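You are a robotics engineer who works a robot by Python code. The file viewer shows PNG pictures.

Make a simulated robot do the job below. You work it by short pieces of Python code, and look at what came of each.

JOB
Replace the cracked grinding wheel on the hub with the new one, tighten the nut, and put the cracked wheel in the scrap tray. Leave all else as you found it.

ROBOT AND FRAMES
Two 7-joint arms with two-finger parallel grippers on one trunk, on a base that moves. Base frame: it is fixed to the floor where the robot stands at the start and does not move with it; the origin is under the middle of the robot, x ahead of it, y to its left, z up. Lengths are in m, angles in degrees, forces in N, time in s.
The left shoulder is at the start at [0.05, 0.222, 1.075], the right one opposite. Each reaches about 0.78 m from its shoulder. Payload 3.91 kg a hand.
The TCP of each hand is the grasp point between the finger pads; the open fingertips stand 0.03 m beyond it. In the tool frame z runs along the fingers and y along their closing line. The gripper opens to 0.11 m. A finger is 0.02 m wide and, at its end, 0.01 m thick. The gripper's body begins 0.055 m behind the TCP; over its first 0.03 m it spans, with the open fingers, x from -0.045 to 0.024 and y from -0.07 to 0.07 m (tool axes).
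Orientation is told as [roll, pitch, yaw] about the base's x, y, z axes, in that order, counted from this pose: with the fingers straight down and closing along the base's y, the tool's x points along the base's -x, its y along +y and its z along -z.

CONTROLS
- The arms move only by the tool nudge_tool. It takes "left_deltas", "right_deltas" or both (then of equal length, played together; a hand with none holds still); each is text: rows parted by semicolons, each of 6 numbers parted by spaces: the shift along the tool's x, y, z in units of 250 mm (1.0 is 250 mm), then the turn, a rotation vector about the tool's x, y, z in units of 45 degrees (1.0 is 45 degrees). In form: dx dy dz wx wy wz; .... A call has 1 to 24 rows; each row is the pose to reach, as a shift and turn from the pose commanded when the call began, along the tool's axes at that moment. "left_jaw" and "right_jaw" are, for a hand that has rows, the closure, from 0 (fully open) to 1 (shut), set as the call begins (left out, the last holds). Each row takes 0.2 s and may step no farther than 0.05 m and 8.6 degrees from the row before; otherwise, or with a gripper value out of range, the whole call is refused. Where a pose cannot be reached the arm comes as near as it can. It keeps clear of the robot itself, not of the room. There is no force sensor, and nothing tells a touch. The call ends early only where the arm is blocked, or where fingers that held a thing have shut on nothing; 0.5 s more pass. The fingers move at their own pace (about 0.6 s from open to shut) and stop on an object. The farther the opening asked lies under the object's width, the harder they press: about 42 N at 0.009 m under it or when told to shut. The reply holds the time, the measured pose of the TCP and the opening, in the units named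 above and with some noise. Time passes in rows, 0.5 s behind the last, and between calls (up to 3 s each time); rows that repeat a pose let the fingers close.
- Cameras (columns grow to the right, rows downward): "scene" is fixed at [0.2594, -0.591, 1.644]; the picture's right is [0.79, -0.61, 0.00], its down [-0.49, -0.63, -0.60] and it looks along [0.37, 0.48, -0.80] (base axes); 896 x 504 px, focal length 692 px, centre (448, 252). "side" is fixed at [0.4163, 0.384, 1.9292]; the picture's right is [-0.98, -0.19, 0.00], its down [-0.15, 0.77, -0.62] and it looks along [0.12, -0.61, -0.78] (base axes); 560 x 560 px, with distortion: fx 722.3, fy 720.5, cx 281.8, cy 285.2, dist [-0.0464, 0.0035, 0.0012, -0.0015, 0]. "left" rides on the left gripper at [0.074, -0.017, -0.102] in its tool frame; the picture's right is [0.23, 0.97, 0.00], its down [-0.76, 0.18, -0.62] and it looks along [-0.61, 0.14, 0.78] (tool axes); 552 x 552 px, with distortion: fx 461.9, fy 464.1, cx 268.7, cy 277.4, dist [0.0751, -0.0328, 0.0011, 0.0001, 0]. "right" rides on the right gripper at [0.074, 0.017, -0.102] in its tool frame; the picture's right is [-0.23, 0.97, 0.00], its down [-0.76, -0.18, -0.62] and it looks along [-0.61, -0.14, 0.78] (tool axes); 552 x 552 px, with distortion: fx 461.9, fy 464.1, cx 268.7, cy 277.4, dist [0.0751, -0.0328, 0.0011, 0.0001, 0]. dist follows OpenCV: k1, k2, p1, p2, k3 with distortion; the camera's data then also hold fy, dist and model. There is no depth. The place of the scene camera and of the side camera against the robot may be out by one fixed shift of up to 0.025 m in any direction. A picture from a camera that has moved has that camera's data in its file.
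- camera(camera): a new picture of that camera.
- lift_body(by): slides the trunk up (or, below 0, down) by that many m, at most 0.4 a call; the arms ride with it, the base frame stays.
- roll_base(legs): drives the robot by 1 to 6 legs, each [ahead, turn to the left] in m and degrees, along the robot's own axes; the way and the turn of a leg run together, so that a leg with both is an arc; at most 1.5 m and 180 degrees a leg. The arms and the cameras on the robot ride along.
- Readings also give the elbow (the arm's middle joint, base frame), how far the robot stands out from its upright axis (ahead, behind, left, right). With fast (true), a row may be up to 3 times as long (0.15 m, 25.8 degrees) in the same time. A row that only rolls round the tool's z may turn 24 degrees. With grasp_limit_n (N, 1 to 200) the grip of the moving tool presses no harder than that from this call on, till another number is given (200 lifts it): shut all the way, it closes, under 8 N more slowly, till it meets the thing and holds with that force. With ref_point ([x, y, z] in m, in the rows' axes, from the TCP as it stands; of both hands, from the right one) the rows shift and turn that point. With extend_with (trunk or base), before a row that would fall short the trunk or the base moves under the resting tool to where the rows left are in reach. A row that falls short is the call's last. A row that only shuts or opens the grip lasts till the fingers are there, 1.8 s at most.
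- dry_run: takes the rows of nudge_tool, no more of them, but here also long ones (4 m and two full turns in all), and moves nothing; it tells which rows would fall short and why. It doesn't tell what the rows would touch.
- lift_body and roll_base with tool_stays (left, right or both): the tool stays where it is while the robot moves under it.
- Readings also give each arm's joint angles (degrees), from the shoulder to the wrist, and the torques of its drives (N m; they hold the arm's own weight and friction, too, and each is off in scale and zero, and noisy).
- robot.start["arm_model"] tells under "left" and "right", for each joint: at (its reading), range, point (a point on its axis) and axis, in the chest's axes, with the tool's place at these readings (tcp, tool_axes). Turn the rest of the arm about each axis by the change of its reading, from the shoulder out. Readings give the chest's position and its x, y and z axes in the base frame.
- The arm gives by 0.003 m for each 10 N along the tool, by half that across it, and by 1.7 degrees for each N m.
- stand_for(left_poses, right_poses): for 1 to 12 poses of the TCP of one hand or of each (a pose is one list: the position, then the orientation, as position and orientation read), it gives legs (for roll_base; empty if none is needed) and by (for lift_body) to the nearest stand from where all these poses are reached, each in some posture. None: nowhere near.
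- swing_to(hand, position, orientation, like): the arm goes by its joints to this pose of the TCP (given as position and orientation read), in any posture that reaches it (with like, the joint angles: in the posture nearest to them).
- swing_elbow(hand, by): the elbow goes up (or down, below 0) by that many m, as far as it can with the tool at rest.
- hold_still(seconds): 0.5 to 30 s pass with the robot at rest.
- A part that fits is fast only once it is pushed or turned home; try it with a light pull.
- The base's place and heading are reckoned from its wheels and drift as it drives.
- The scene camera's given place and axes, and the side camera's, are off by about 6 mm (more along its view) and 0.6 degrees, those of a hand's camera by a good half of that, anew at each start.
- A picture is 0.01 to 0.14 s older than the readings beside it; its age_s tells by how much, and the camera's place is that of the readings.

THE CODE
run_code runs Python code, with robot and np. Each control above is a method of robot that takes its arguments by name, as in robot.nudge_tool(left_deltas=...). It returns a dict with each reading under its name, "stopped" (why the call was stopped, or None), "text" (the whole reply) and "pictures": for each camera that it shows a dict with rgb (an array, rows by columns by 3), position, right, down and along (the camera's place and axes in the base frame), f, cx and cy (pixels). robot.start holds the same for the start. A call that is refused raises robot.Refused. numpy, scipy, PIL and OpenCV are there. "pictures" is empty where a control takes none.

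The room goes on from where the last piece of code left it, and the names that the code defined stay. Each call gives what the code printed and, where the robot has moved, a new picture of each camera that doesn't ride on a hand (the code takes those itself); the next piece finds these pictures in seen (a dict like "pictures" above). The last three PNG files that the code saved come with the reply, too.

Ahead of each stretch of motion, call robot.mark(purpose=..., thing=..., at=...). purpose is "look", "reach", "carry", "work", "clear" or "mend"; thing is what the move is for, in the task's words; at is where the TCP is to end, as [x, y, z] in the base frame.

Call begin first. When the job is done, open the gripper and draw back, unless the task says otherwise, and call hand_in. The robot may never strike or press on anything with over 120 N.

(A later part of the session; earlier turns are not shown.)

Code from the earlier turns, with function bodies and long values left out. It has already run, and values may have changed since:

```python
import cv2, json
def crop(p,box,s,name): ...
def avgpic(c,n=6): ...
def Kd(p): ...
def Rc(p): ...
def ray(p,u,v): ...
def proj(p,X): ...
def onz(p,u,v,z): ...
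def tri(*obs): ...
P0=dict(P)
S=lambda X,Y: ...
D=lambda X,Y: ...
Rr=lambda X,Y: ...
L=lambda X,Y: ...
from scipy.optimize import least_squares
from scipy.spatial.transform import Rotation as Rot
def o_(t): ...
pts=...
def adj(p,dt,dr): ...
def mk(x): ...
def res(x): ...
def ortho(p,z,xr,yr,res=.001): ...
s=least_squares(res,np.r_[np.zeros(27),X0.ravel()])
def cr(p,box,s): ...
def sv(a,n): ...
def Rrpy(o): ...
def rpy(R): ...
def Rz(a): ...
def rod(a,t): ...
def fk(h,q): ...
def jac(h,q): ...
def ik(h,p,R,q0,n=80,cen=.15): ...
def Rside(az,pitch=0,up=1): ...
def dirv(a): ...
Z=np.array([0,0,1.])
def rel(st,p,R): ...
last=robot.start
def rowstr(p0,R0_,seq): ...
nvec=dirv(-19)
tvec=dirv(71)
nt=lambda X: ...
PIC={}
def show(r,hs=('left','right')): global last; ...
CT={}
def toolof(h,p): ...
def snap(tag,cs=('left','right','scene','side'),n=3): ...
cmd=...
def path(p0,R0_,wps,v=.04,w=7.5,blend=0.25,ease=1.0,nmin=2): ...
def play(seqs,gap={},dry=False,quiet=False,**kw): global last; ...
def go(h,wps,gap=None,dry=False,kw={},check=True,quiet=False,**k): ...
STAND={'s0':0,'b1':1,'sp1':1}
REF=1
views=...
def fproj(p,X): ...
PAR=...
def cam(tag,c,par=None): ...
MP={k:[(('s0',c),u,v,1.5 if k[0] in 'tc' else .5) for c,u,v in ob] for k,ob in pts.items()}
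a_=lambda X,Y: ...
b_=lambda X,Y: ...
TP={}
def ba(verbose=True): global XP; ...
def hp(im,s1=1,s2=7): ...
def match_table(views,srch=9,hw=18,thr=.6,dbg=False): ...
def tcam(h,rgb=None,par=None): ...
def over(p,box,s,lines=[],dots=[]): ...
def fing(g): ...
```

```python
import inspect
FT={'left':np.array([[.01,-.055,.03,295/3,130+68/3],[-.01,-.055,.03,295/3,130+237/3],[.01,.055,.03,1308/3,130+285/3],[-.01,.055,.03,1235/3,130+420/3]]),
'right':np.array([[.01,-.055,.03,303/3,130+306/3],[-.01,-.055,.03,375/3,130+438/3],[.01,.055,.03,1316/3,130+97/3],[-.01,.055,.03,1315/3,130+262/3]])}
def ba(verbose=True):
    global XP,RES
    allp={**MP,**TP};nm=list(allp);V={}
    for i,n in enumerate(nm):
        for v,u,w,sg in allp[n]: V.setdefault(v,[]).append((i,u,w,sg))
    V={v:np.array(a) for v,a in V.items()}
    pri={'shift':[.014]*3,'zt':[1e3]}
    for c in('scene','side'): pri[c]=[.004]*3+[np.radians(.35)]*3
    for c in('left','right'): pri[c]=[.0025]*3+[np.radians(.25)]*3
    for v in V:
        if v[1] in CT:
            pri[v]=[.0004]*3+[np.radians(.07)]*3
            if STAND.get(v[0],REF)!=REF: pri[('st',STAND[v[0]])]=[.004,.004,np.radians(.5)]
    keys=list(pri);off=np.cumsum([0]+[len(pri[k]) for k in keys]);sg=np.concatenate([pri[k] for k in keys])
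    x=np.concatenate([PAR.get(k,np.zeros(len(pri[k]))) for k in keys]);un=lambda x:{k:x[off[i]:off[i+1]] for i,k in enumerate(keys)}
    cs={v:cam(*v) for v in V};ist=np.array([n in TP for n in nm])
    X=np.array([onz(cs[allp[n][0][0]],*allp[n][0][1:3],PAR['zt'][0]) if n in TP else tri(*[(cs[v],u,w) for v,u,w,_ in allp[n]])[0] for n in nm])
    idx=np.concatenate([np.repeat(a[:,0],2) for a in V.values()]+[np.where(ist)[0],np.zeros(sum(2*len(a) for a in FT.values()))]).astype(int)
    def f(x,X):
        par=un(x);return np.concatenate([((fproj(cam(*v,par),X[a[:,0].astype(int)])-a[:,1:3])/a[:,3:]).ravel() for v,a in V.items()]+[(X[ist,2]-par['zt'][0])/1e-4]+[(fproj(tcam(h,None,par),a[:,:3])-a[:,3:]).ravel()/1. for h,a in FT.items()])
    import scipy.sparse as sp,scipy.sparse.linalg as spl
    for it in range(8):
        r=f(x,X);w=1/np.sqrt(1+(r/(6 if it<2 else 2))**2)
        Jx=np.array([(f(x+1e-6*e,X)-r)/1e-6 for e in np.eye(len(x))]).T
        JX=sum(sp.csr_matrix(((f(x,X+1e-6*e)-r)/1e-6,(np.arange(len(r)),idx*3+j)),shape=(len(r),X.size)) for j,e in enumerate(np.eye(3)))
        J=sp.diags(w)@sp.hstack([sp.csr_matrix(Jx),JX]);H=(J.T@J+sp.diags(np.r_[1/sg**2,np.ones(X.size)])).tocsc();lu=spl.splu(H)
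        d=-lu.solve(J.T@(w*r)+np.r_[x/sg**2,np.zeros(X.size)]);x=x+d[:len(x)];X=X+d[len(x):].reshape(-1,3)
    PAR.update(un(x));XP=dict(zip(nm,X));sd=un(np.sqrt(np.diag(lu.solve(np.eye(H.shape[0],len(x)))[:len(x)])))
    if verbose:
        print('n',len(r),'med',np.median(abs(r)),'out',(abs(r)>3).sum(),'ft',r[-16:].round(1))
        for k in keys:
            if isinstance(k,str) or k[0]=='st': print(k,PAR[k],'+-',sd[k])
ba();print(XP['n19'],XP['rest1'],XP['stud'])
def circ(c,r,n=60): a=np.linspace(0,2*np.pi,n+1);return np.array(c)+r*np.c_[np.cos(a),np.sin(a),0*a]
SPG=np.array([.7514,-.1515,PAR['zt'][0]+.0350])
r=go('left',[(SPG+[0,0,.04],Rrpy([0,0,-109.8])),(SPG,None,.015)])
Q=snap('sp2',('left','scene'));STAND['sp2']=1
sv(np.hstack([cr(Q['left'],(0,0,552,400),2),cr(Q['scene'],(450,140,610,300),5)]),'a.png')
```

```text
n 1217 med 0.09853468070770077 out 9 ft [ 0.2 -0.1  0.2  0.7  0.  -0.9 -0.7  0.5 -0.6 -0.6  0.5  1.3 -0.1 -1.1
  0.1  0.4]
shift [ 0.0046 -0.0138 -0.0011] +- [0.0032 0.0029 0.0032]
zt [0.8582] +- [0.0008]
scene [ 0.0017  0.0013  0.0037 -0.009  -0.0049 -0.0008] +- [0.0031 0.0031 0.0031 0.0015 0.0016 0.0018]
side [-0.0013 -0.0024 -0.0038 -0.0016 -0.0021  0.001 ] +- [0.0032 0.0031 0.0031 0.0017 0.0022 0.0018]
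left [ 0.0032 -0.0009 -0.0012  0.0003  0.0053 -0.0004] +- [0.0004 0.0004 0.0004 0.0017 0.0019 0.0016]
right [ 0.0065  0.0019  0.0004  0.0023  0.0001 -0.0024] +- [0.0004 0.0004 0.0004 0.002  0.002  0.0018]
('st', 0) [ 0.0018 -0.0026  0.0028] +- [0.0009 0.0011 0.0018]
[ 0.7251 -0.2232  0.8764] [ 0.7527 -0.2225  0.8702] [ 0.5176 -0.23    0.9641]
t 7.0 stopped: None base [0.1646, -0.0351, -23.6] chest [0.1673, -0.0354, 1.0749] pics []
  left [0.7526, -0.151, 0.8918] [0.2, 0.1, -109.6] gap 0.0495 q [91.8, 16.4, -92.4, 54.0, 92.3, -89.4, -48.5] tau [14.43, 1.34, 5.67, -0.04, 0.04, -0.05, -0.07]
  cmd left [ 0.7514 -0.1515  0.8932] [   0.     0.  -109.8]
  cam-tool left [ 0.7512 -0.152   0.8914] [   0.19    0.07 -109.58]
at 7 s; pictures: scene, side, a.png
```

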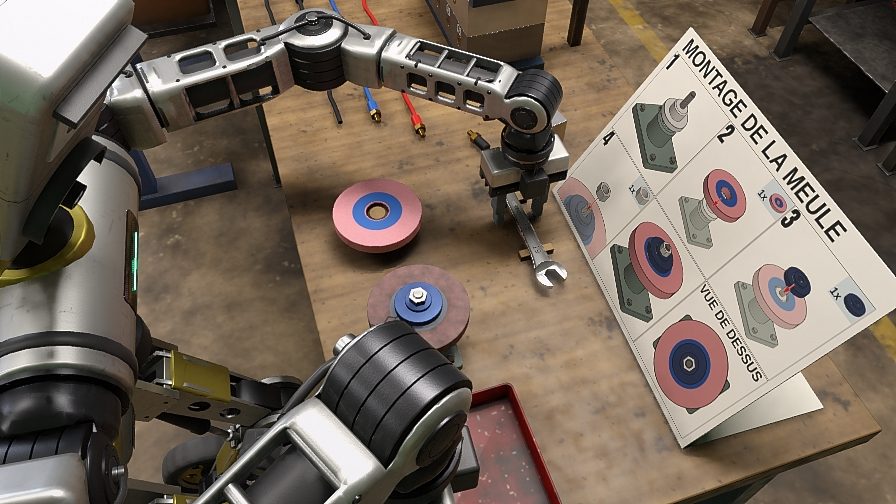

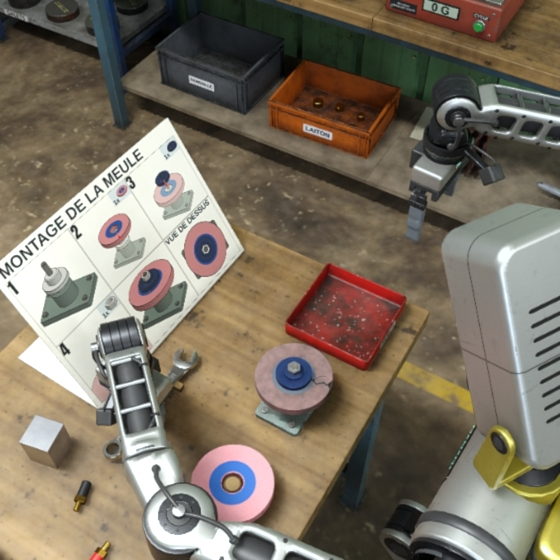

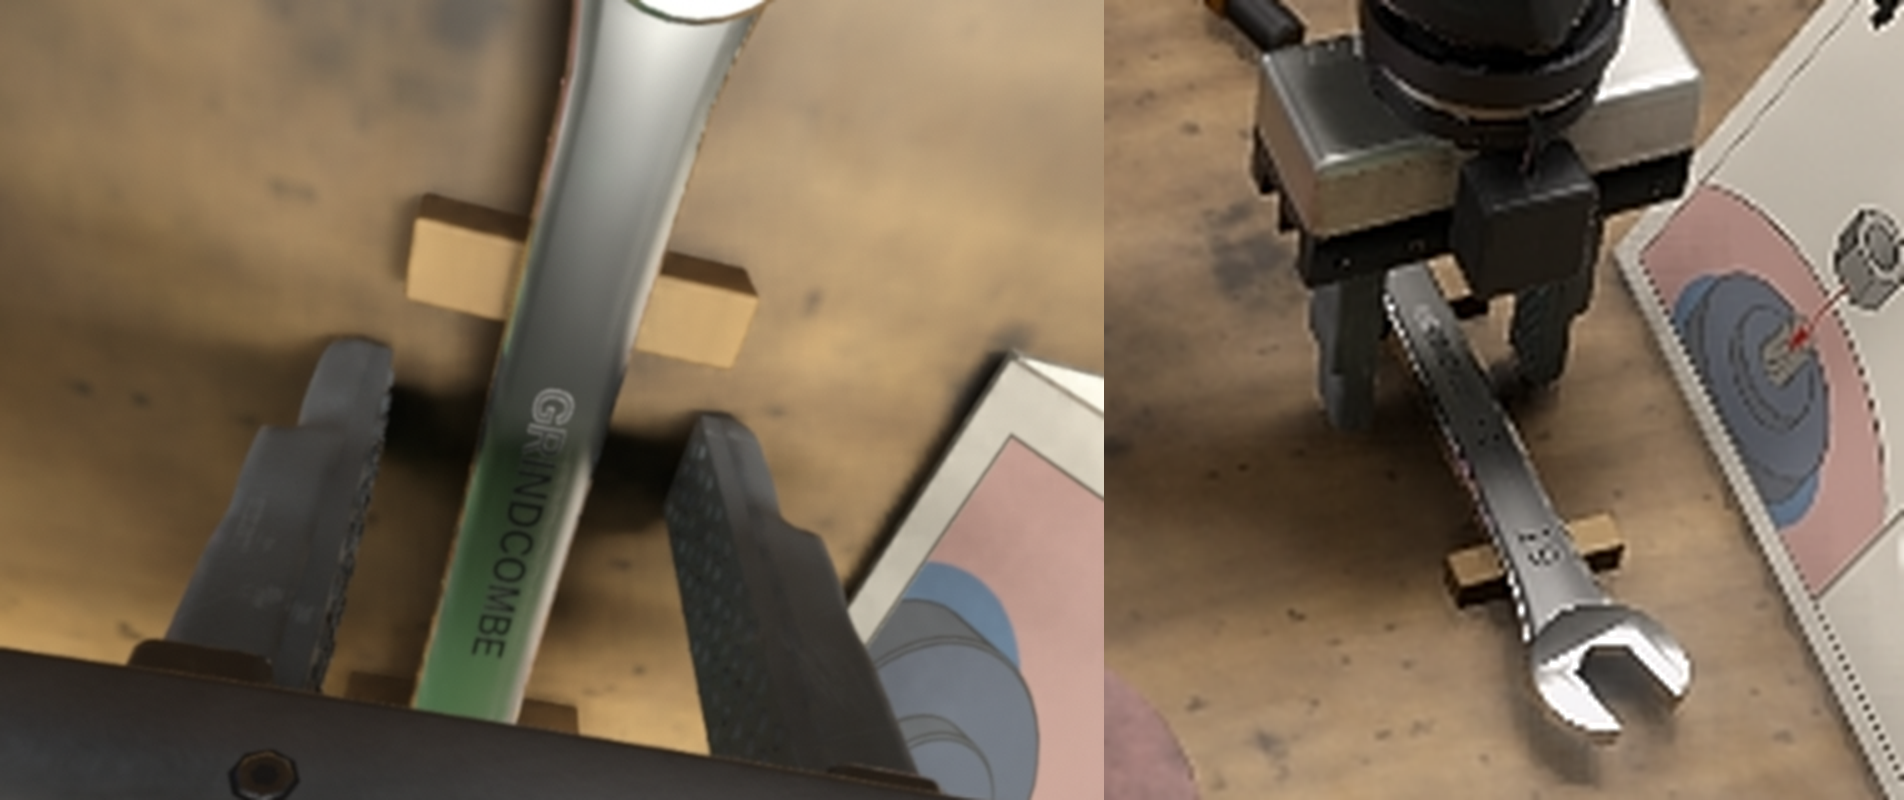

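```python
def grip(h,g,quiet=False,**kw): return play({h:[cmd[h]]},{h:g},quiet=quiet,**kw)
r=grip('left',0)
Q=snap('sp3',('left','scene'));STAND['sp3']=1
if .012<r['left_finger_gap']<.024:
    robot.mark(purpose='carry',thing='spanner',at=[.53,-.11,.975])
    r=go('left',[(SPG+[0,0,.03],None,.02),([.70,-.135,1.015],Rrpy([0,0,-106]))],v=.035)
    Q=snap('sp4',('left','scene','side'));STAND['sp4']=1
    sv(np.hstack([cr(PIC[t]['left'],(130,0,430,400),2) for t in('sp2','sp3','sp4')]),'a.png')
```

```text
t 7.7 stopped: None base [0.1646, -0.0351, -23.6] chest [0.1674, -0.0355, 1.0749] pics []
  left [0.7527, -0.151, 0.8917] [0.2, 0.0, -109.6] gap 0.0186 q [91.8, 16.4, -92.3, 54.0, 92.3, -89.4, -48.5] tau [14.79, 0.79, 5.63, -0.15, 0.09, -0.26, -0.05]
  cmd left [ 0.7514 -0.1515  0.8932] [   0.     0.  -109.8]
  cam-tool left [ 0.7513 -0.152   0.8913] [   0.19    0.06 -109.59]
t 9.5 stopped: None base [0.1646, -0.0351, -23.6] chest [0.1675, -0.0355, 1.0757] pics []
  left [0.7009, -0.1355, 1.0118] [-0.1, 0.1, -106.1] gap 0.0186 q [103.5, 22.2, -87.5, 68.8, 99.0, -101.7, -34.7] tau [14.35, 0.34, 7.16, -0.51, 0.17, -0.22, -0.02]
  cmd left [ 0.7   -0.135  1.015] [   0.    0. -106.]
  cam-tool left [ 0.7004 -0.137   1.0134] [  -0.13    0.26 -106.17]
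at 9 s; pictures: scene, side, a.png
```

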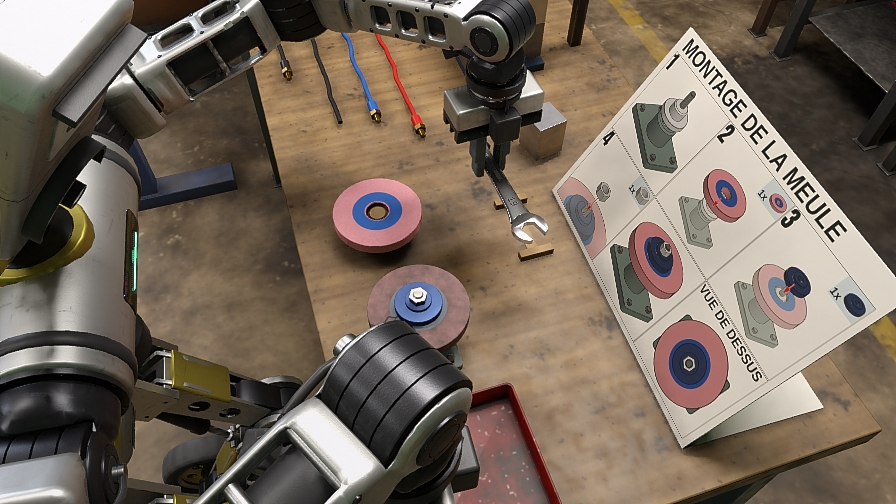

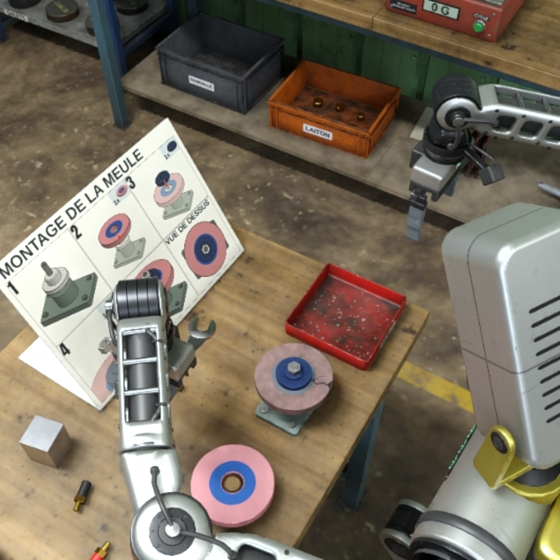

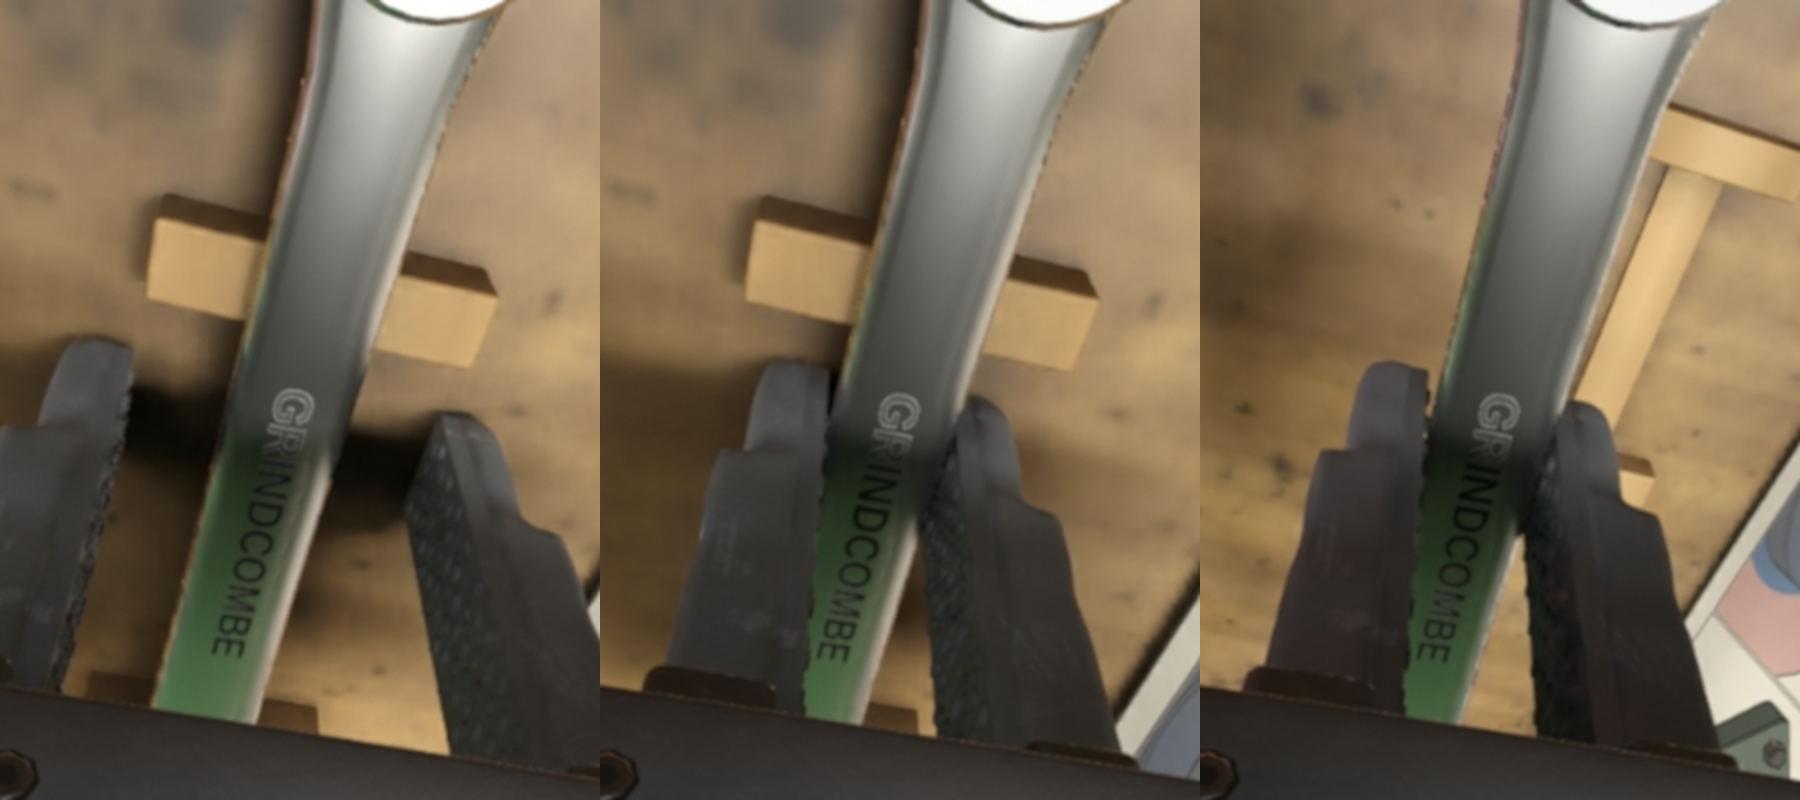

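```python
b0=np.array(last['robot x, y, heading']);B1=b0.copy()
r=show(robot.roll_base(legs=[[-0.10,9]]));b1=np.array(r['robot x, y, heading'])
def ride(b0,b1):
    D_=Rz(b1[2]-b0[2])
    for h in cmd: cmd[h]=(D_@(cmd[h][0]-[b0[0],b0[1],0])+[b1[0],b1[1],0],D_@cmd[h][1]);print('  cmd',h,cmd[h][0],rpy(cmd[h][1]))
ride(b0,b1)
Q=snap('m0');STAND['m0']=2;sv(np.hstack([Q['left']['rgb'],Q['right']['rgb']]),'a.png')
def stand(): b=last['robot x, y, heading'];c=last['chest position'];return (c[0],c[1],b[2],c[2])
hub=np.array([.5176,-.23,0])
for yaw in (60,90):
  for seed in ([100,37,-99,95,-78,89,0],[100,37,-99,95,102,-89,0]):
    q,e,m=ik('right',*rel(stand(),hub-.07*dirv(yaw)+1.06*Z,Rrpy([0,0,yaw])),seed);print(yaw,q.round(),e,m)
print(go('right',[(hub-.07*dirv(90)+1.06*Z,Rrpy([0,0,90]))],dry=True))
```

```text
t 10.8 stopped: None base [0.0712, -0.0033, -14.7] chest [0.0711, -0.002, 1.0764] pics []
  left [0.6127, -0.0183, 1.0132] [-0.1, 0.2, -97.3] gap 0.0186 q [103.5, 22.2, -87.5, 68.9, 99.0, -101.8, -34.7] tau [14.24, 1.36, 7.02, -0.36, 0.1, 0.03, 0.0]
  right [0.3106, -0.4023, 1.1298] [0.1, 0.0, -14.6] gap 0.1101 q [-5.8, 125.1, 32.2, 105.3, -49.0, 100.6, -148.6] tau [5.6, 9.05, 4.41, -3.58, 0.06, 0.1, 0.05]
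  cmd left [ 0.6156 -0.0192  1.015 ] [  0.    0.  -97.1]
  cmd right [ 0.3129 -0.4029  1.1287] [  0.    0.  -14.7]
  cam-tool left [ 0.6123 -0.0198  1.0134] [ -0.14   0.38 -97.23]
  cam-tool right [ 0.3125 -0.4021  1.1282] [ -0.    -0.07 -14.58]
60 [ 130.   33. -116.   85.  -58.   91.  151.] 2.859891005467071e-16 21.465942746580765
60 [ 122.   35. -104.   85.  115.  -97.  -26.] 2.1418522707460634e-16 18.058037340429422
90 [ 122.   29. -110.   74.  -62.   95.  117.] 2.053787901279922e-16 19.84841771080491
90 [ 119.   30. -104.   74.  114.  -98.  -62.] 8.465062935359677e-16 17.235663464429862
(16, 'right hand would fall short: row 7, 8, 9, 10, 11, 12, 13, 14, 15, 16 (row 7: joint 1, 6, 7 at its end (1 is at the shoulder); short by 0.005 m and 2.0 degrees; another posture of the arm reaches the last pose; with extend_with the robot looks for a place from which the rows are in reach)')
at 11 s; pictures: scene, side, a.png
```

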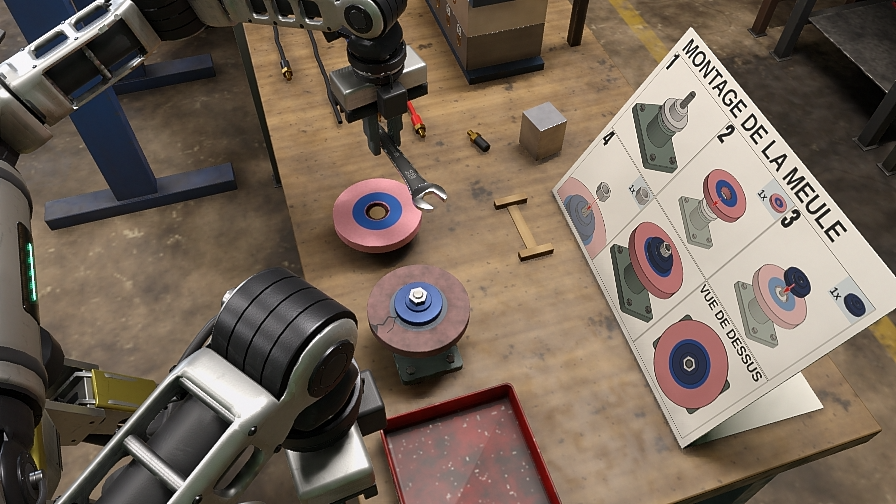

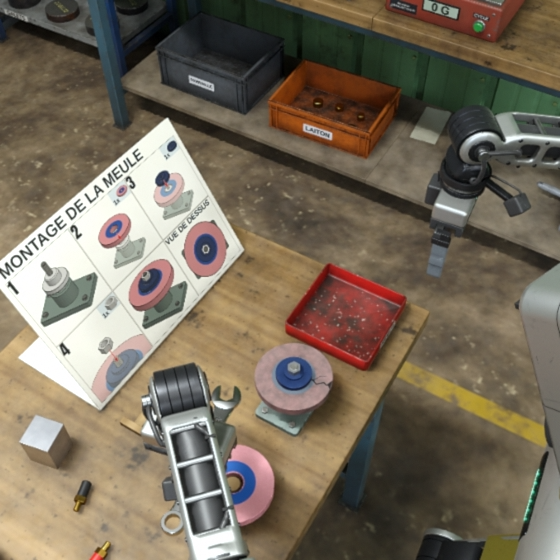

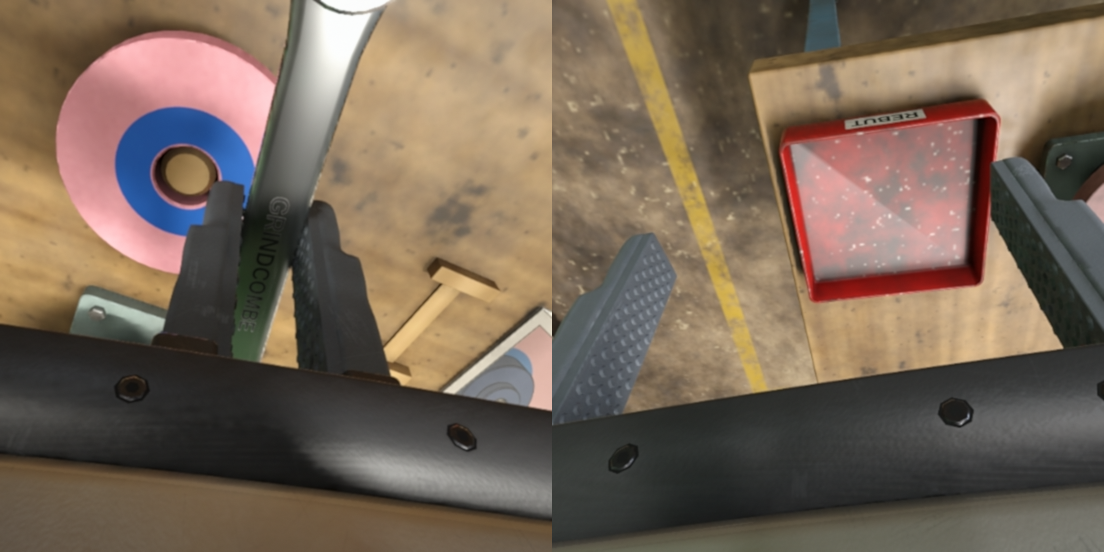

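```python
pw=hub-.075*dirv(90)+1.07*Z
qg,e,m=ik('right',*rel(stand(),pw,Rrpy([0,0,90])),[100,37,-99,95,102,-89,0]);q0=np.array(last['right_joint angles']);st=stand()
for a in np.linspace(0,1,6):
    p,R,ps,_=fk('right',q0+a*(qg-q0));print((Rz(st[2])@p+[st[0],st[1],st[3]]).round(2),(Rz(st[2])@ps[3]+[st[0],st[1],st[3]]).round(2))
robot.mark(purpose='reach',thing='nut',at=[float(v) for v in pw])
r=show(robot.swing_to(hand='right',position=[float(v) for v in pw],orientation=[0,0,90],like=[float(v) for v in qg]))
cmd['right']=(pw,Rrpy([0,0,90]))
Q=snap('m1');STAND['m1']=2;sv(cr(Q['right'],(0,0,552,420),2),'a.png')
```

```text
[ 0.31 -0.4   1.13] [ 0.04 -0.47  1.25]
[ 0.38 -0.42  1.22] [-0.02 -0.5   1.16]
[ 0.44 -0.56  1.27] [ 0.02 -0.52  1.07]
[ 0.57 -0.58  1.16] [ 0.11 -0.52  1.05]
[ 0.62 -0.41  1.06] [ 0.21 -0.49  1.1 ]
[ 0.52 -0.3   1.07] [ 0.26 -0.42  1.21]
t 16.5 stopped: None base [0.0707, -0.0031, -14.6] chest [0.0708, -0.002, 1.0768] pics []
  left [0.6124, -0.0181, 1.0131] [-0.1, 0.2, -97.3] gap 0.0189 q [103.5, 22.2, -87.5, 69.0, 99.0, -101.7, -34.6] tau [14.36, 1.11, 6.95, -0.58, 0.12, -0.12, -0.05]
  right [0.5173, -0.3033, 1.0705] [-0.1, 0.2, 90.2] gap 0.1101 q [119.1, 30.0, -102.3, 72.8, 112.8, -100.1, -62.7] tau [11.83, -1.51, 4.99, -2.32, -0.02, 0.06, 0.0]
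  cam-tool left [ 0.6119 -0.0196  1.0132] [ -0.13   0.38 -97.21]
  cam-tool right [ 0.5178 -0.3043  1.0692] [-0.15  0.13 90.22]
at 16 s; pictures: scene, side, a.png
```

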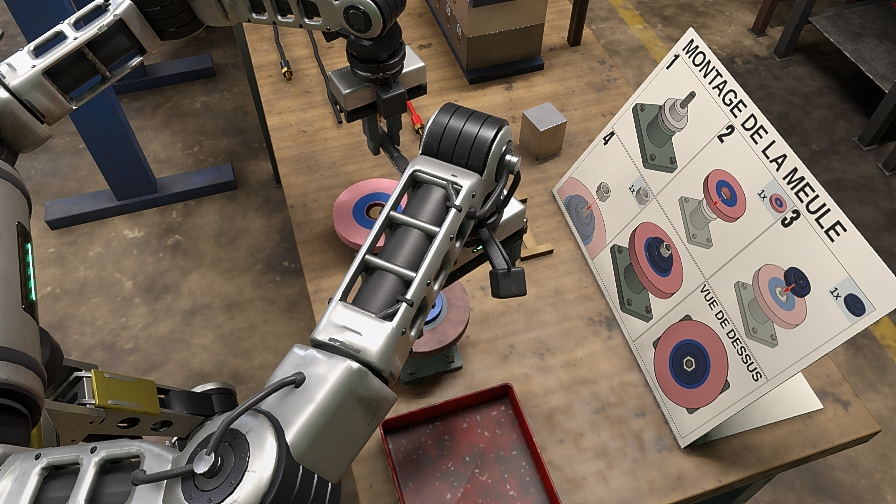

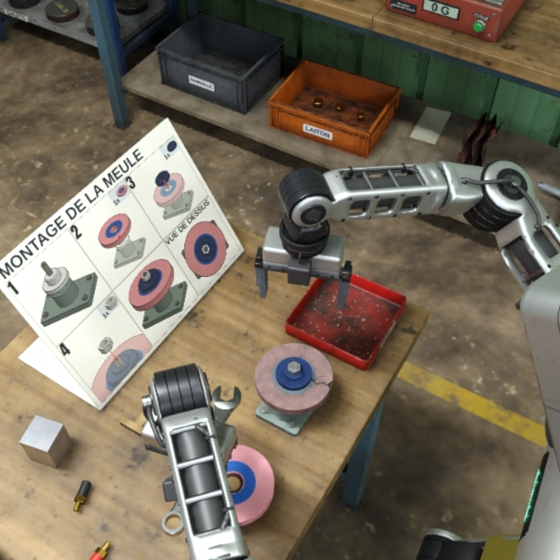

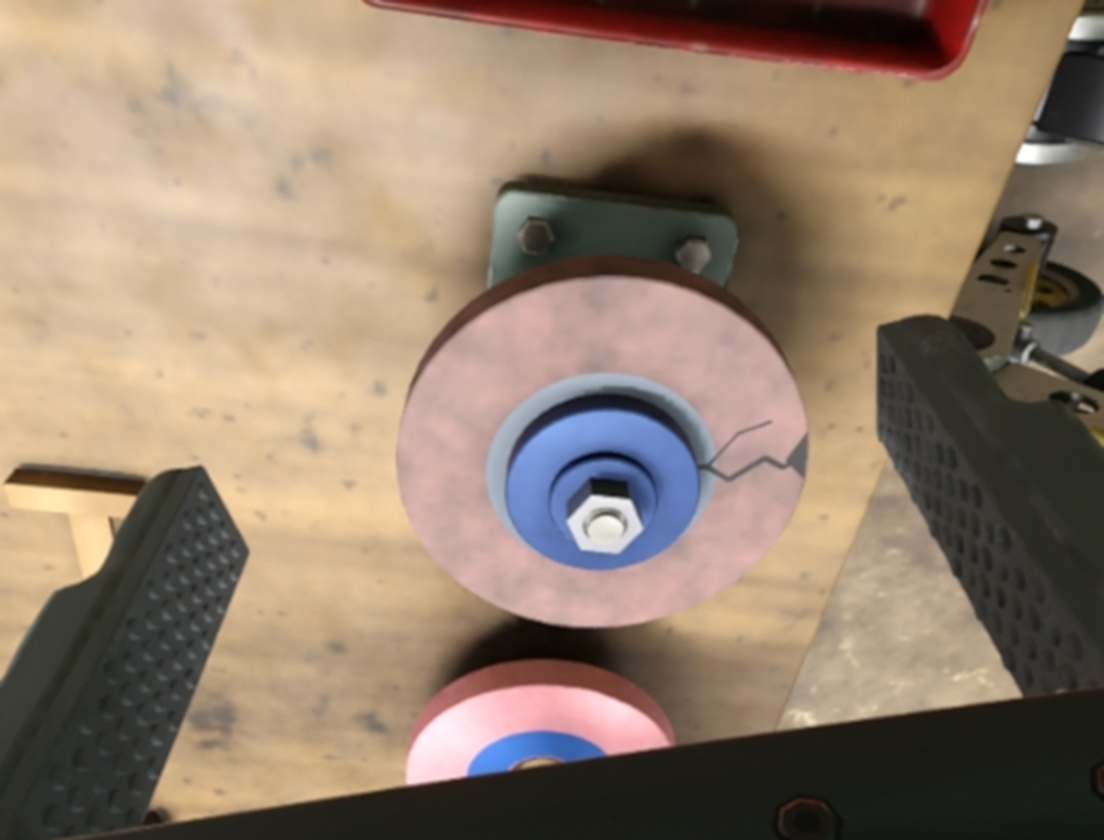

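```python
REF=2
views+=[('sp2','left'),('sp4','left'),('m0','left'),('m0','right'),('m1','right')]
MP['stud'].append((('m1','right'),303,264.5,.7));MP['fork'].append((('m1','right'),354,233.5,.7));MP['bolt'].append((('m1','right'),346.5,128,1))
ba(False);match_table(views);ba();print(XP['stud'],XP['new'],XP['fork'])
from scipy.ndimage import map_coordinates,gaussian_filter
def edges(p,Pw,Tw,w=3,thr=4):
    uv=fproj(p,Pw);t=fproj(p,Pw+1e-4*Tw)-uv;t/=np.linalg.norm(t,axis=1)[:,None];n=np.c_[t[:,1],-t[:,0]]
    ss=np.arange(-w,w+.01,.1);G=uv[:,None]+n[:,None]*ss[None,:,None]-.5;im=p['rgb'].astype(float)
    pr=np.stack([map_coordinates(gaussian_filter(im[...,k],.5),[G[...,1],G[...,0]],order=3,mode='nearest') for k in range(3)],-1)
    g=np.linalg.norm(np.gradient(pr,axis=1),axis=2)*10;k=g.argmax(1);ok=(k>1)&(k<len(ss)-2)&(g.max(1)>thr)&(uv>4).all(1)&(uv[:,0]<im.shape[1]-4)&(uv[:,1]<im.shape[0]-4)
    return uv+n*ss[k][:,None],n,ok
def efit(ps,model,x0,ws=(4,2.5,1.5),pri=None,sel=None,thr=4):
    x=np.array(x0,float)
    for w in ws:
        E=[edges(p,*model(x),w,thr) for p in ps]
        if sel is not None: E=[(e,n,ok&sel(i,e)) for i,(e,n,ok) in enumerate(E)]
        f=lambda x:np.concatenate([((fproj(p,model(x)[0])-e)*n).sum(1)[ok] for p,(e,n,ok) in zip(ps,E)]+([(x-x0)/pri*.3] if pri is not None else []))
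        s=least_squares(f,x,loss='cauchy',f_scale=.4,x_scale='jac');x=s.x
    return x,round(float(np.median(abs(s.fun))),2),len(s.fun)
AA=np.linspace(0,2*np.pi,90,endpoint=False);UC=np.c_[np.cos(AA),np.sin(AA),0*AA];UT=np.c_[-np.sin(AA),np.cos(AA),0*AA]
mcirc=lambda x:(x[:3]+x[3]*UC,UT)
def hexv(c,af,a): return np.array([c+af/np.sqrt(3)*dirv(a+60*i) for i in range(7)])
def poly(V,n=7,m=.18):
    f=np.linspace(m,1-m,n)[:,None];return np.vstack([a+(b-a)*f for a,b in zip(V[:-1],V[1:])]),np.vstack([np.tile((b-a)/np.linalg.norm(b-a),(n,1)) for a,b in zip(V[:-1],V[1:])])
mhex=lambda x:poly(hexv(x[:3],x[3],x[4]))
ps=[cam('m1','right'),cam('b1','left'),cam('s0','right'),cam('s0','scene'),cam('m1','side')]
c=XP['stud'][:2];F={}
for n,z,r_ in [('wheel',.937,.0625),('blot',.937,.034),('flange',.945,.028),('boss',.949,.0155),('stud',.964,.0055)]:
    F[n],*e=efit(ps,mcirc,[*c,z,r_],ws=(2.5,2,1.5));print(n,F[n],e)
F['nut'],*e=efit(ps[:3],mhex,[*c,.961,.019,39],ws=(2.5,2,1.5));print('nut',F['nut'],e)
ls=[circ(F[n][:3],F[n][3]) for n in ['wheel','blot','flange','boss','stud']]+[hexv(F['nut'][:3],*F['nut'][3:])]
sv(np.hstack([over(ps[0],(235,175,370,310),6,ls),over(ps[1],(195,10,330,145),6,ls)]),'a.png')
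```

```text
208 {('s0', 'scene'): 161, ('s0', 'side'): 168, ('m0', 'left'): 18, ('b1', 'left'): 55, ('m1', 'right'): 49, ('s0', 'left'): 39, ('sp1', 'scene'): 10, ('sp1', 'left'): 12, ('sp4', 'left'): 15, ('b1', 'right'): 22, ('s0', 'right'): 36, ('m0', 'right'): 20, ('sp1', 'side'): 2}
n 1524 med 0.11034273119372529 out 8 ft [ 0.2 -0.3  0.1  0.6  0.1 -0.7 -0.7  0.8 -0.1 -0.5  0.8  1.3 -0.5 -0.6
 -0.2  0.7]
shift [ 0.0033 -0.013  -0.004 ] +- [0.0031 0.0029 0.003 ]
zt [0.8586] +- [0.0005]
scene [ 0.0022  0.0018  0.0039 -0.008  -0.0048  0.0015] +- [0.0031 0.003  0.003  0.0014 0.0015 0.0014]
side [-0.0019 -0.0029 -0.0042 -0.0024 -0.0011  0.0024] +- [0.0031 0.003  0.003  0.0015 0.002  0.0014]
left [ 0.003  -0.001  -0.0013  0.0006  0.0065 -0.0017] +- [0.0003 0.0003 0.0004 0.0014 0.0015 0.0015]
right [ 0.0067  0.0016 -0.      0.001   0.001  -0.0036] +- [0.0003 0.0003 0.0004 0.0014 0.0013 0.0014]
('st', 0) [-0.0001 -0.0016  0.0031] +- [0.0007 0.0008 0.0014]
('st', 1) [-0.0024  0.0014  0.0005] +- [0.0007 0.001  0.0017]
[ 0.5155 -0.2286  0.9636] [ 0.5743 -0.0484  0.9012] [ 0.4837 -0.2249  0.9363]
wheel [ 0.5157 -0.2283  0.9354  0.0621] [0.2, 394]
blot [ 0.5156 -0.2283  0.9362  0.0349] [0.19, 385]
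flange [ 0.5155 -0.2283  0.9456  0.0284] [0.21, 412]
boss [ 0.5157 -0.2291  0.9484  0.0159] [0.32, 353]
stud [ 0.5159 -0.2285  0.9633  0.0053] [0.32, 311]
nut [ 0.5157 -0.2284  0.9604  0.0195 40.0562] [0.1, 126]
at 16 s; pictures: a.png
```

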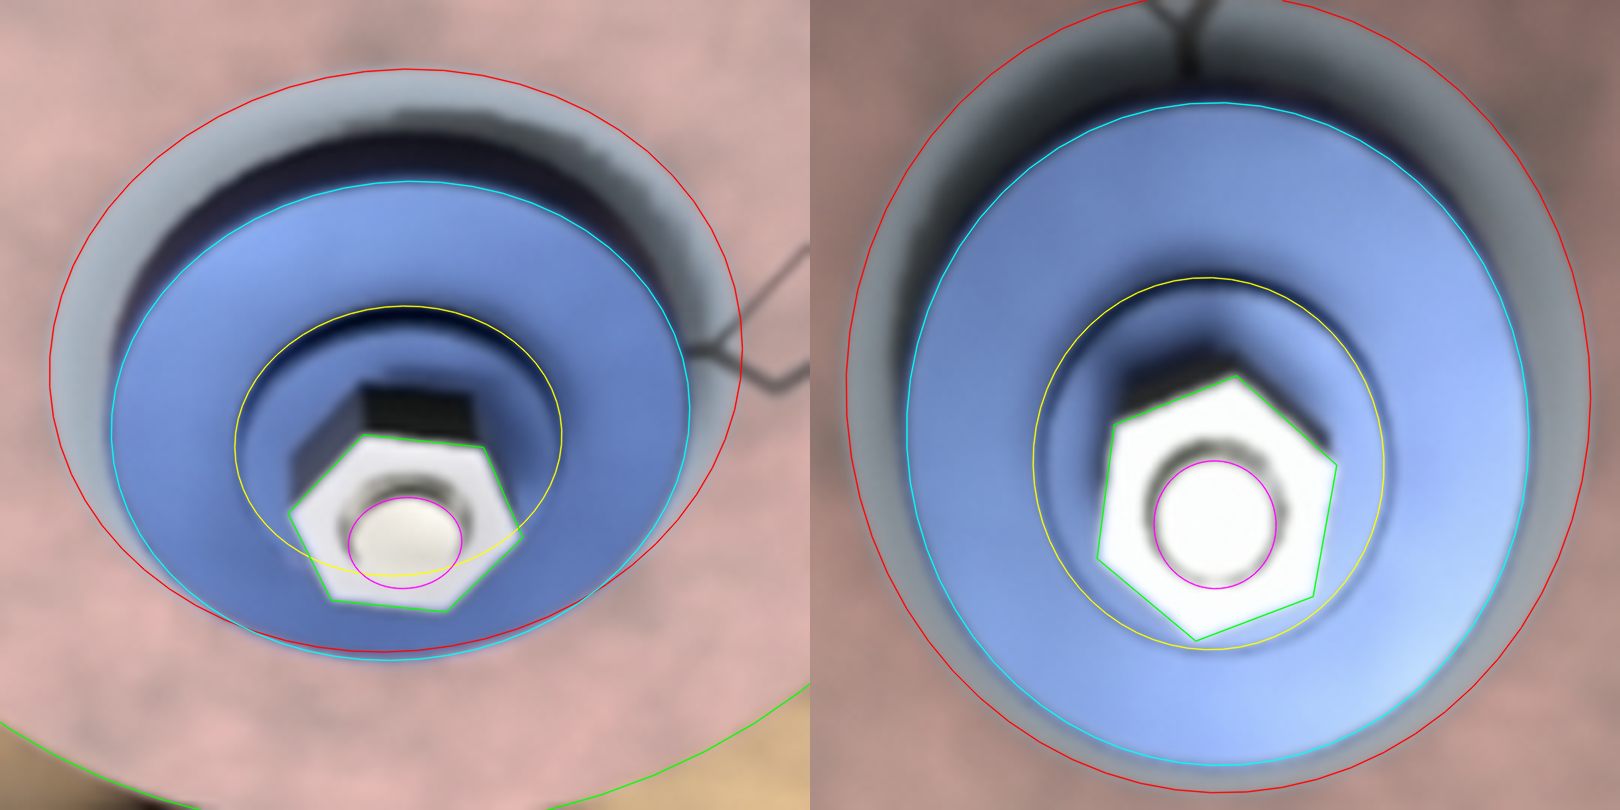

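```python
hub=np.array([.5156,-.2283,0])
def jawv(c,af,a,L=.014):
    u=dirv(a);w=dirv(a+90);c=np.array(c);s_=af/np.sqrt(3)
    return np.array([c-L*u+af/2*w,c+s_/2*u+af/2*w,c+s_*u,c+s_/2*u-af/2*w,c-L*u-af/2*w])
mjaw=lambda x:poly(jawv(x[:3],x[3],x[4]),9)
MP['restA']=[(('sp1','left'),334.5,45,.7),(('sp2','left'),379,148,.7),(('sp3','left'),379.5,149,.7)]
MP['restB']=[(('sp1','left'),327.5,71.5,.7),(('sp2','left'),365,184,.7),(('sp3','left'),365.5,185.5,.7)]
MP['restC']=[(('sp1','left'),223.5,44.5,.7),(('sp2','left'),203.5,148.5,.7),(('sp3','left'),203.5,150,.7)]
MP['cin'].append((('sp2','left'),506,217.5,.7))
ba(False)
ps=[cam('sp1','left'),cam('b1','left'),cam('s0','scene')]
J0,*e=efit(ps,mjaw,[.710,-.265,.878,.0195,86],ws=(3,2,1.5));print(J0,e)
J1,*e=efit(ps[:1],mjaw,J0,ws=(2,1.5),pri=np.array([1,1,1e-5,1,100]));print(J1,e)
pr=np.array([1,1,1e-5,1,100])
Ja,*e=efit([cam('sp2','scene')],mjaw,J0,ws=(1.5,1),pri=pr);Jb,*e2=efit([cam('sp3','scene')],mjaw,J0,ws=(1.5,1),pri=pr);print(Ja,e,Jb,e2)
def tpose(tag,h):
    p=cam(tag,h);t=tcam(h);R=Rot.from_matrix(Rc(p).T@Rc(t)).as_matrix();return p['position']-R@t['position'],R
pt,Rt=tpose('sp3','left');print(pt,rpy(Rt));JT=Rt.T@(J1[:3]+Jb[:3]-Ja[:3]-pt);JA=J1[4]-rpy(Rt)[2];print('jaw in tool',JT,JA)
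for t in('sp4','m0'):
    p_,R_=tpose(t,'left');x0=[*(p_+R_@JT),.0195,rpy(R_)[2]+JA];print(np.array(x0),efit([cam(t,'scene'),cam(t,'side')],mjaw,x0,ws=(1.5,1)))
l=[jawv(J1[:3],*J1[3:])]
sv(np.hstack([over(ps[0],(185,255,265,335),7,l),over(ps[1],(230,245,310,325),7,l),over(cam('m0','scene'),(400,170,456,226),10,[jawv(x0[:3],*x0[3:])])]),'a.png')
```

```text
[ 0.7101 -0.2656  0.8761  0.0192 85.4031] [0.21, 107]
[ 0.71   -0.2658  0.8761  0.0198 85.1927] [0.18, 40]
[ 0.7098 -0.2653  0.8761  0.0184 86.3751] [0.09, 41] [ 0.7107 -0.2661  0.8761  0.0188 86.2781] [0.09, 41]
[ 0.7491 -0.1501  0.8913] [   0.1847    0.0694 -109.5716]
jaw in tool [-0.1226  0.0029  0.015 ] 194.76432207867015
[ 0.6671 -0.2541  0.9979  0.0195 88.6143] (array([ 0.6661, -0.2528,  0.9966,  0.0193, 89.4406]), 0.16, 71)
[ 0.6001 -0.1416  0.9974  0.0195 97.587 ] (array([ 0.5997, -0.1405,  0.9966,  0.0195, 98.6866]), 0.14, 69)
at 16 s; pictures: a.png
```

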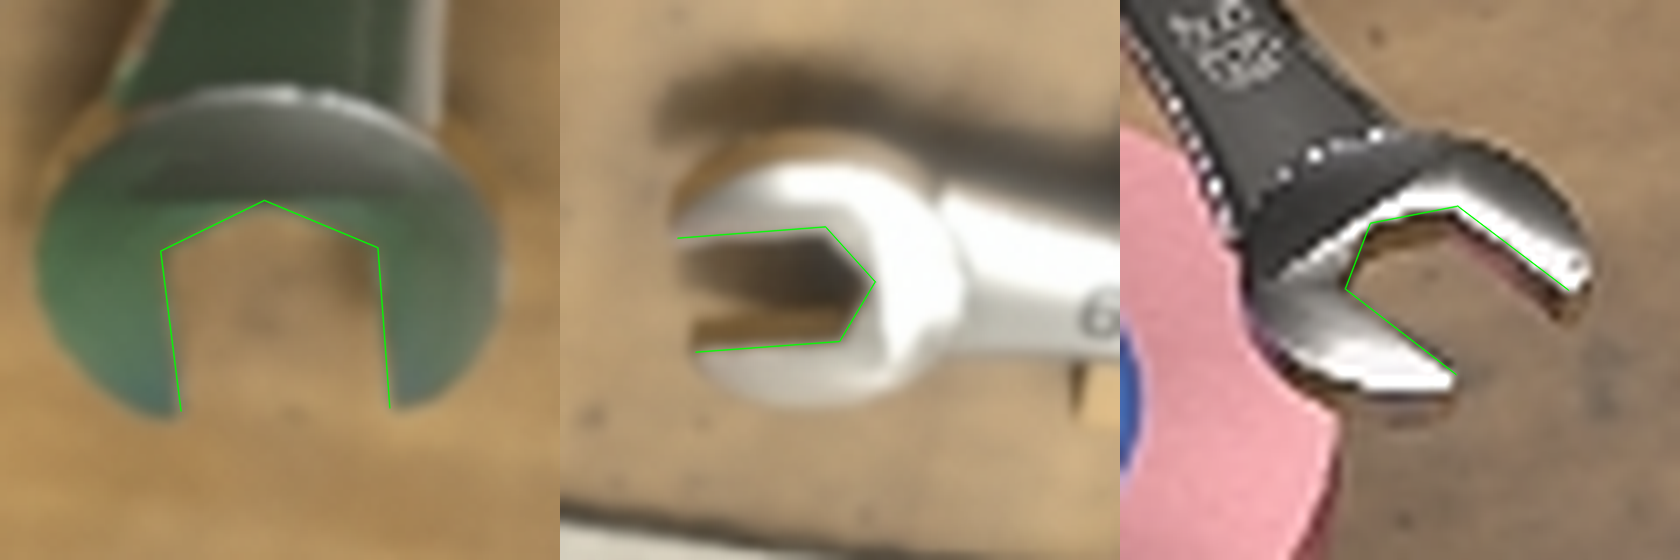

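```python
JT=np.array([-.1218,.0025,.0148]);JA=195.3
p_,R_=tpose('m0','left');print(p_,rpy(R_))
cmd['left']=(p_,Rrpy([0,0,-97.2]))
def spose(a,d,z,off=np.zeros(3)):
    R=Rrpy([0,0,a-JA]);return hub+off+d*dirv(a)+z*Z-R@JT,R
robot.mark(purpose='carry',thing='spanner',at=[float(v) for v in spose(100,0,.96)[0]])
r=go('left',[spose(100,.036,.985),(*spose(100,.025,.961),.012)],v=.03)
Q=snap('w1');STAND['w1']=2
CR=cam('m1','right')
def rc(tag): 
    p=dict(CR);p['rgb']=PIC[tag]['right']['rgb'];return p
N1,*e=efit([rc('w1')],mhex,F['nut'],ws=(2,1.5),pri=pr);print(N1,e)
sv(over(rc('w1'),(245,215,365,355),8,[hexv(N1[:3],*N1[3:]),jawv(hub+.025*dirv(100)+.961*Z,.0195,100)]),'a.png')
```

```text
[ 0.6126 -0.0197  1.0133] [ -0.1189   0.3994 -97.1773]
t 18.3 stopped: None base [0.0707, -0.0031, -14.6] chest [0.0708, -0.002, 1.0765] pics []
  left [0.5207, -0.0815, 0.9746] [0.0, 0.2, -95.6] gap 0.0189 q [100.8, 18.5, -87.8, 86.8, 100.0, -96.3, -11.9] tau [12.84, 1.82, 7.73, -0.47, 0.06, -0.03, -0.05]
  cmd left [ 0.52   -0.0822  0.9758] [  0.    0.  -95.3]
  cam-tool left [ 0.5199 -0.0818  0.9754] [  0.06   0.19 -95.56]
  cam-tool right [ 0.518  -0.3042  1.0689] [-0.16  0.11 90.3 ]
[ 0.5157 -0.2281  0.9604  0.0194 39.6379] [0.09, 47]
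at 18 s; pictures: scene, side, a.png
```

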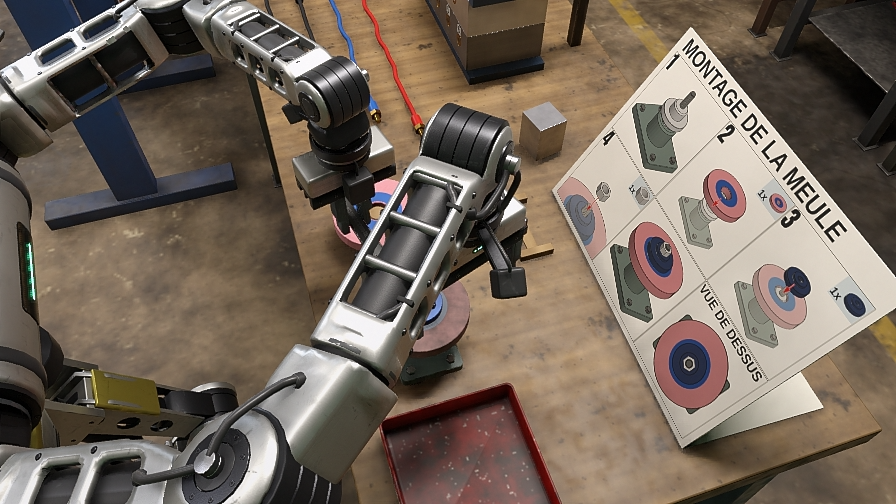

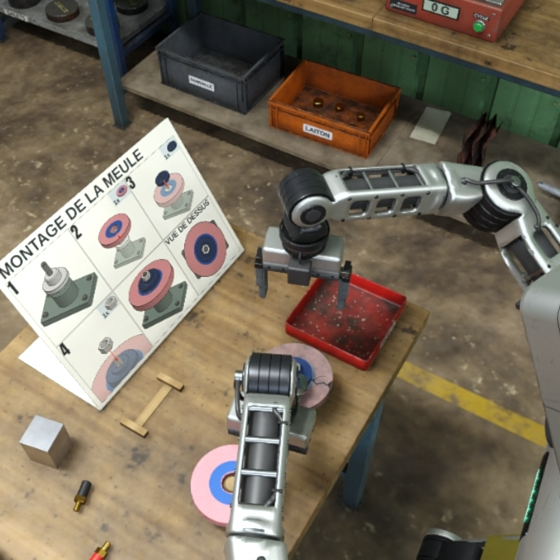

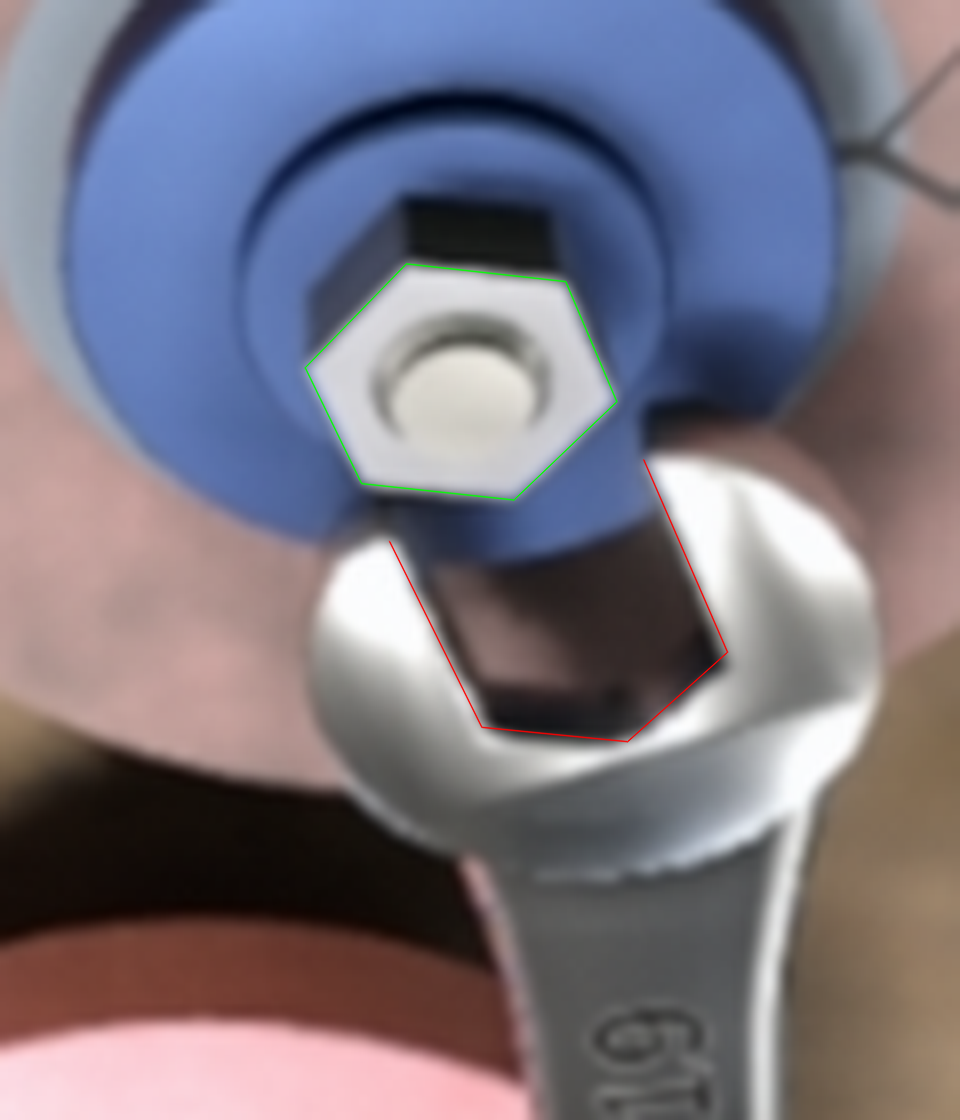

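```python
Jw,*e=efit([rc('w1')],mjaw,[*(hub+.025*dirv(100)+.9606*Z),.0195,100],ws=(2.5,1.5),pri=pr);print(Jw,e)
tip=Jw[:3]-.004*dirv(Jw[4]);lat=(tip-N1[:3])@dirv(190);al=(Jw[:3]-N1[:3])@dirv(100);print(lat,al)
OFF=-lat*dirv(190)-(al-.025)*dirv(100);print(OFF)
r=go('left',[spose(100,.021,.9605,OFF),spose(100,.0003,.9603,OFF)],v=.005)
Q=snap('w2',('left','right'));STAND['w2']=2
sv(np.hstack([cr(rc('w2'),(245,205,365,345),6),cr(Q['left'],(130,0,430,420),2)]),'a.png')
```

```text
[ 0.5111 -0.2024  0.9606  0.0194 98.5878] [0.08, 41]
0.000112771448868576 0.02615162853300595
[ 0.0003 -0.0011 -0.    ]
t 20.2 stopped: None base [0.0707, -0.0031, -14.6] chest [0.0707, -0.0018, 1.0765] pics []
  left [0.5256, -0.1062, 0.9739] [-0.1, 0.4, -95.7] gap 0.0187 q [100.5, 13.1, -87.8, 80.2, 99.4, -96.6, -13.3] tau [12.6, 1.73, 7.65, -1.16, -0.14, 0.71, 0.16]
  cmd left [ 0.5246 -0.1076  0.9751] [  0.    0.  -95.3]
  cam-tool left [ 0.5236 -0.1065  0.9747] [ -0.09   0.44 -95.73]
  cam-tool right [ 0.5174 -0.3045  1.0691] [-0.18  0.12 90.3 ]
at 20 s; pictures: scene, side, a.png
```

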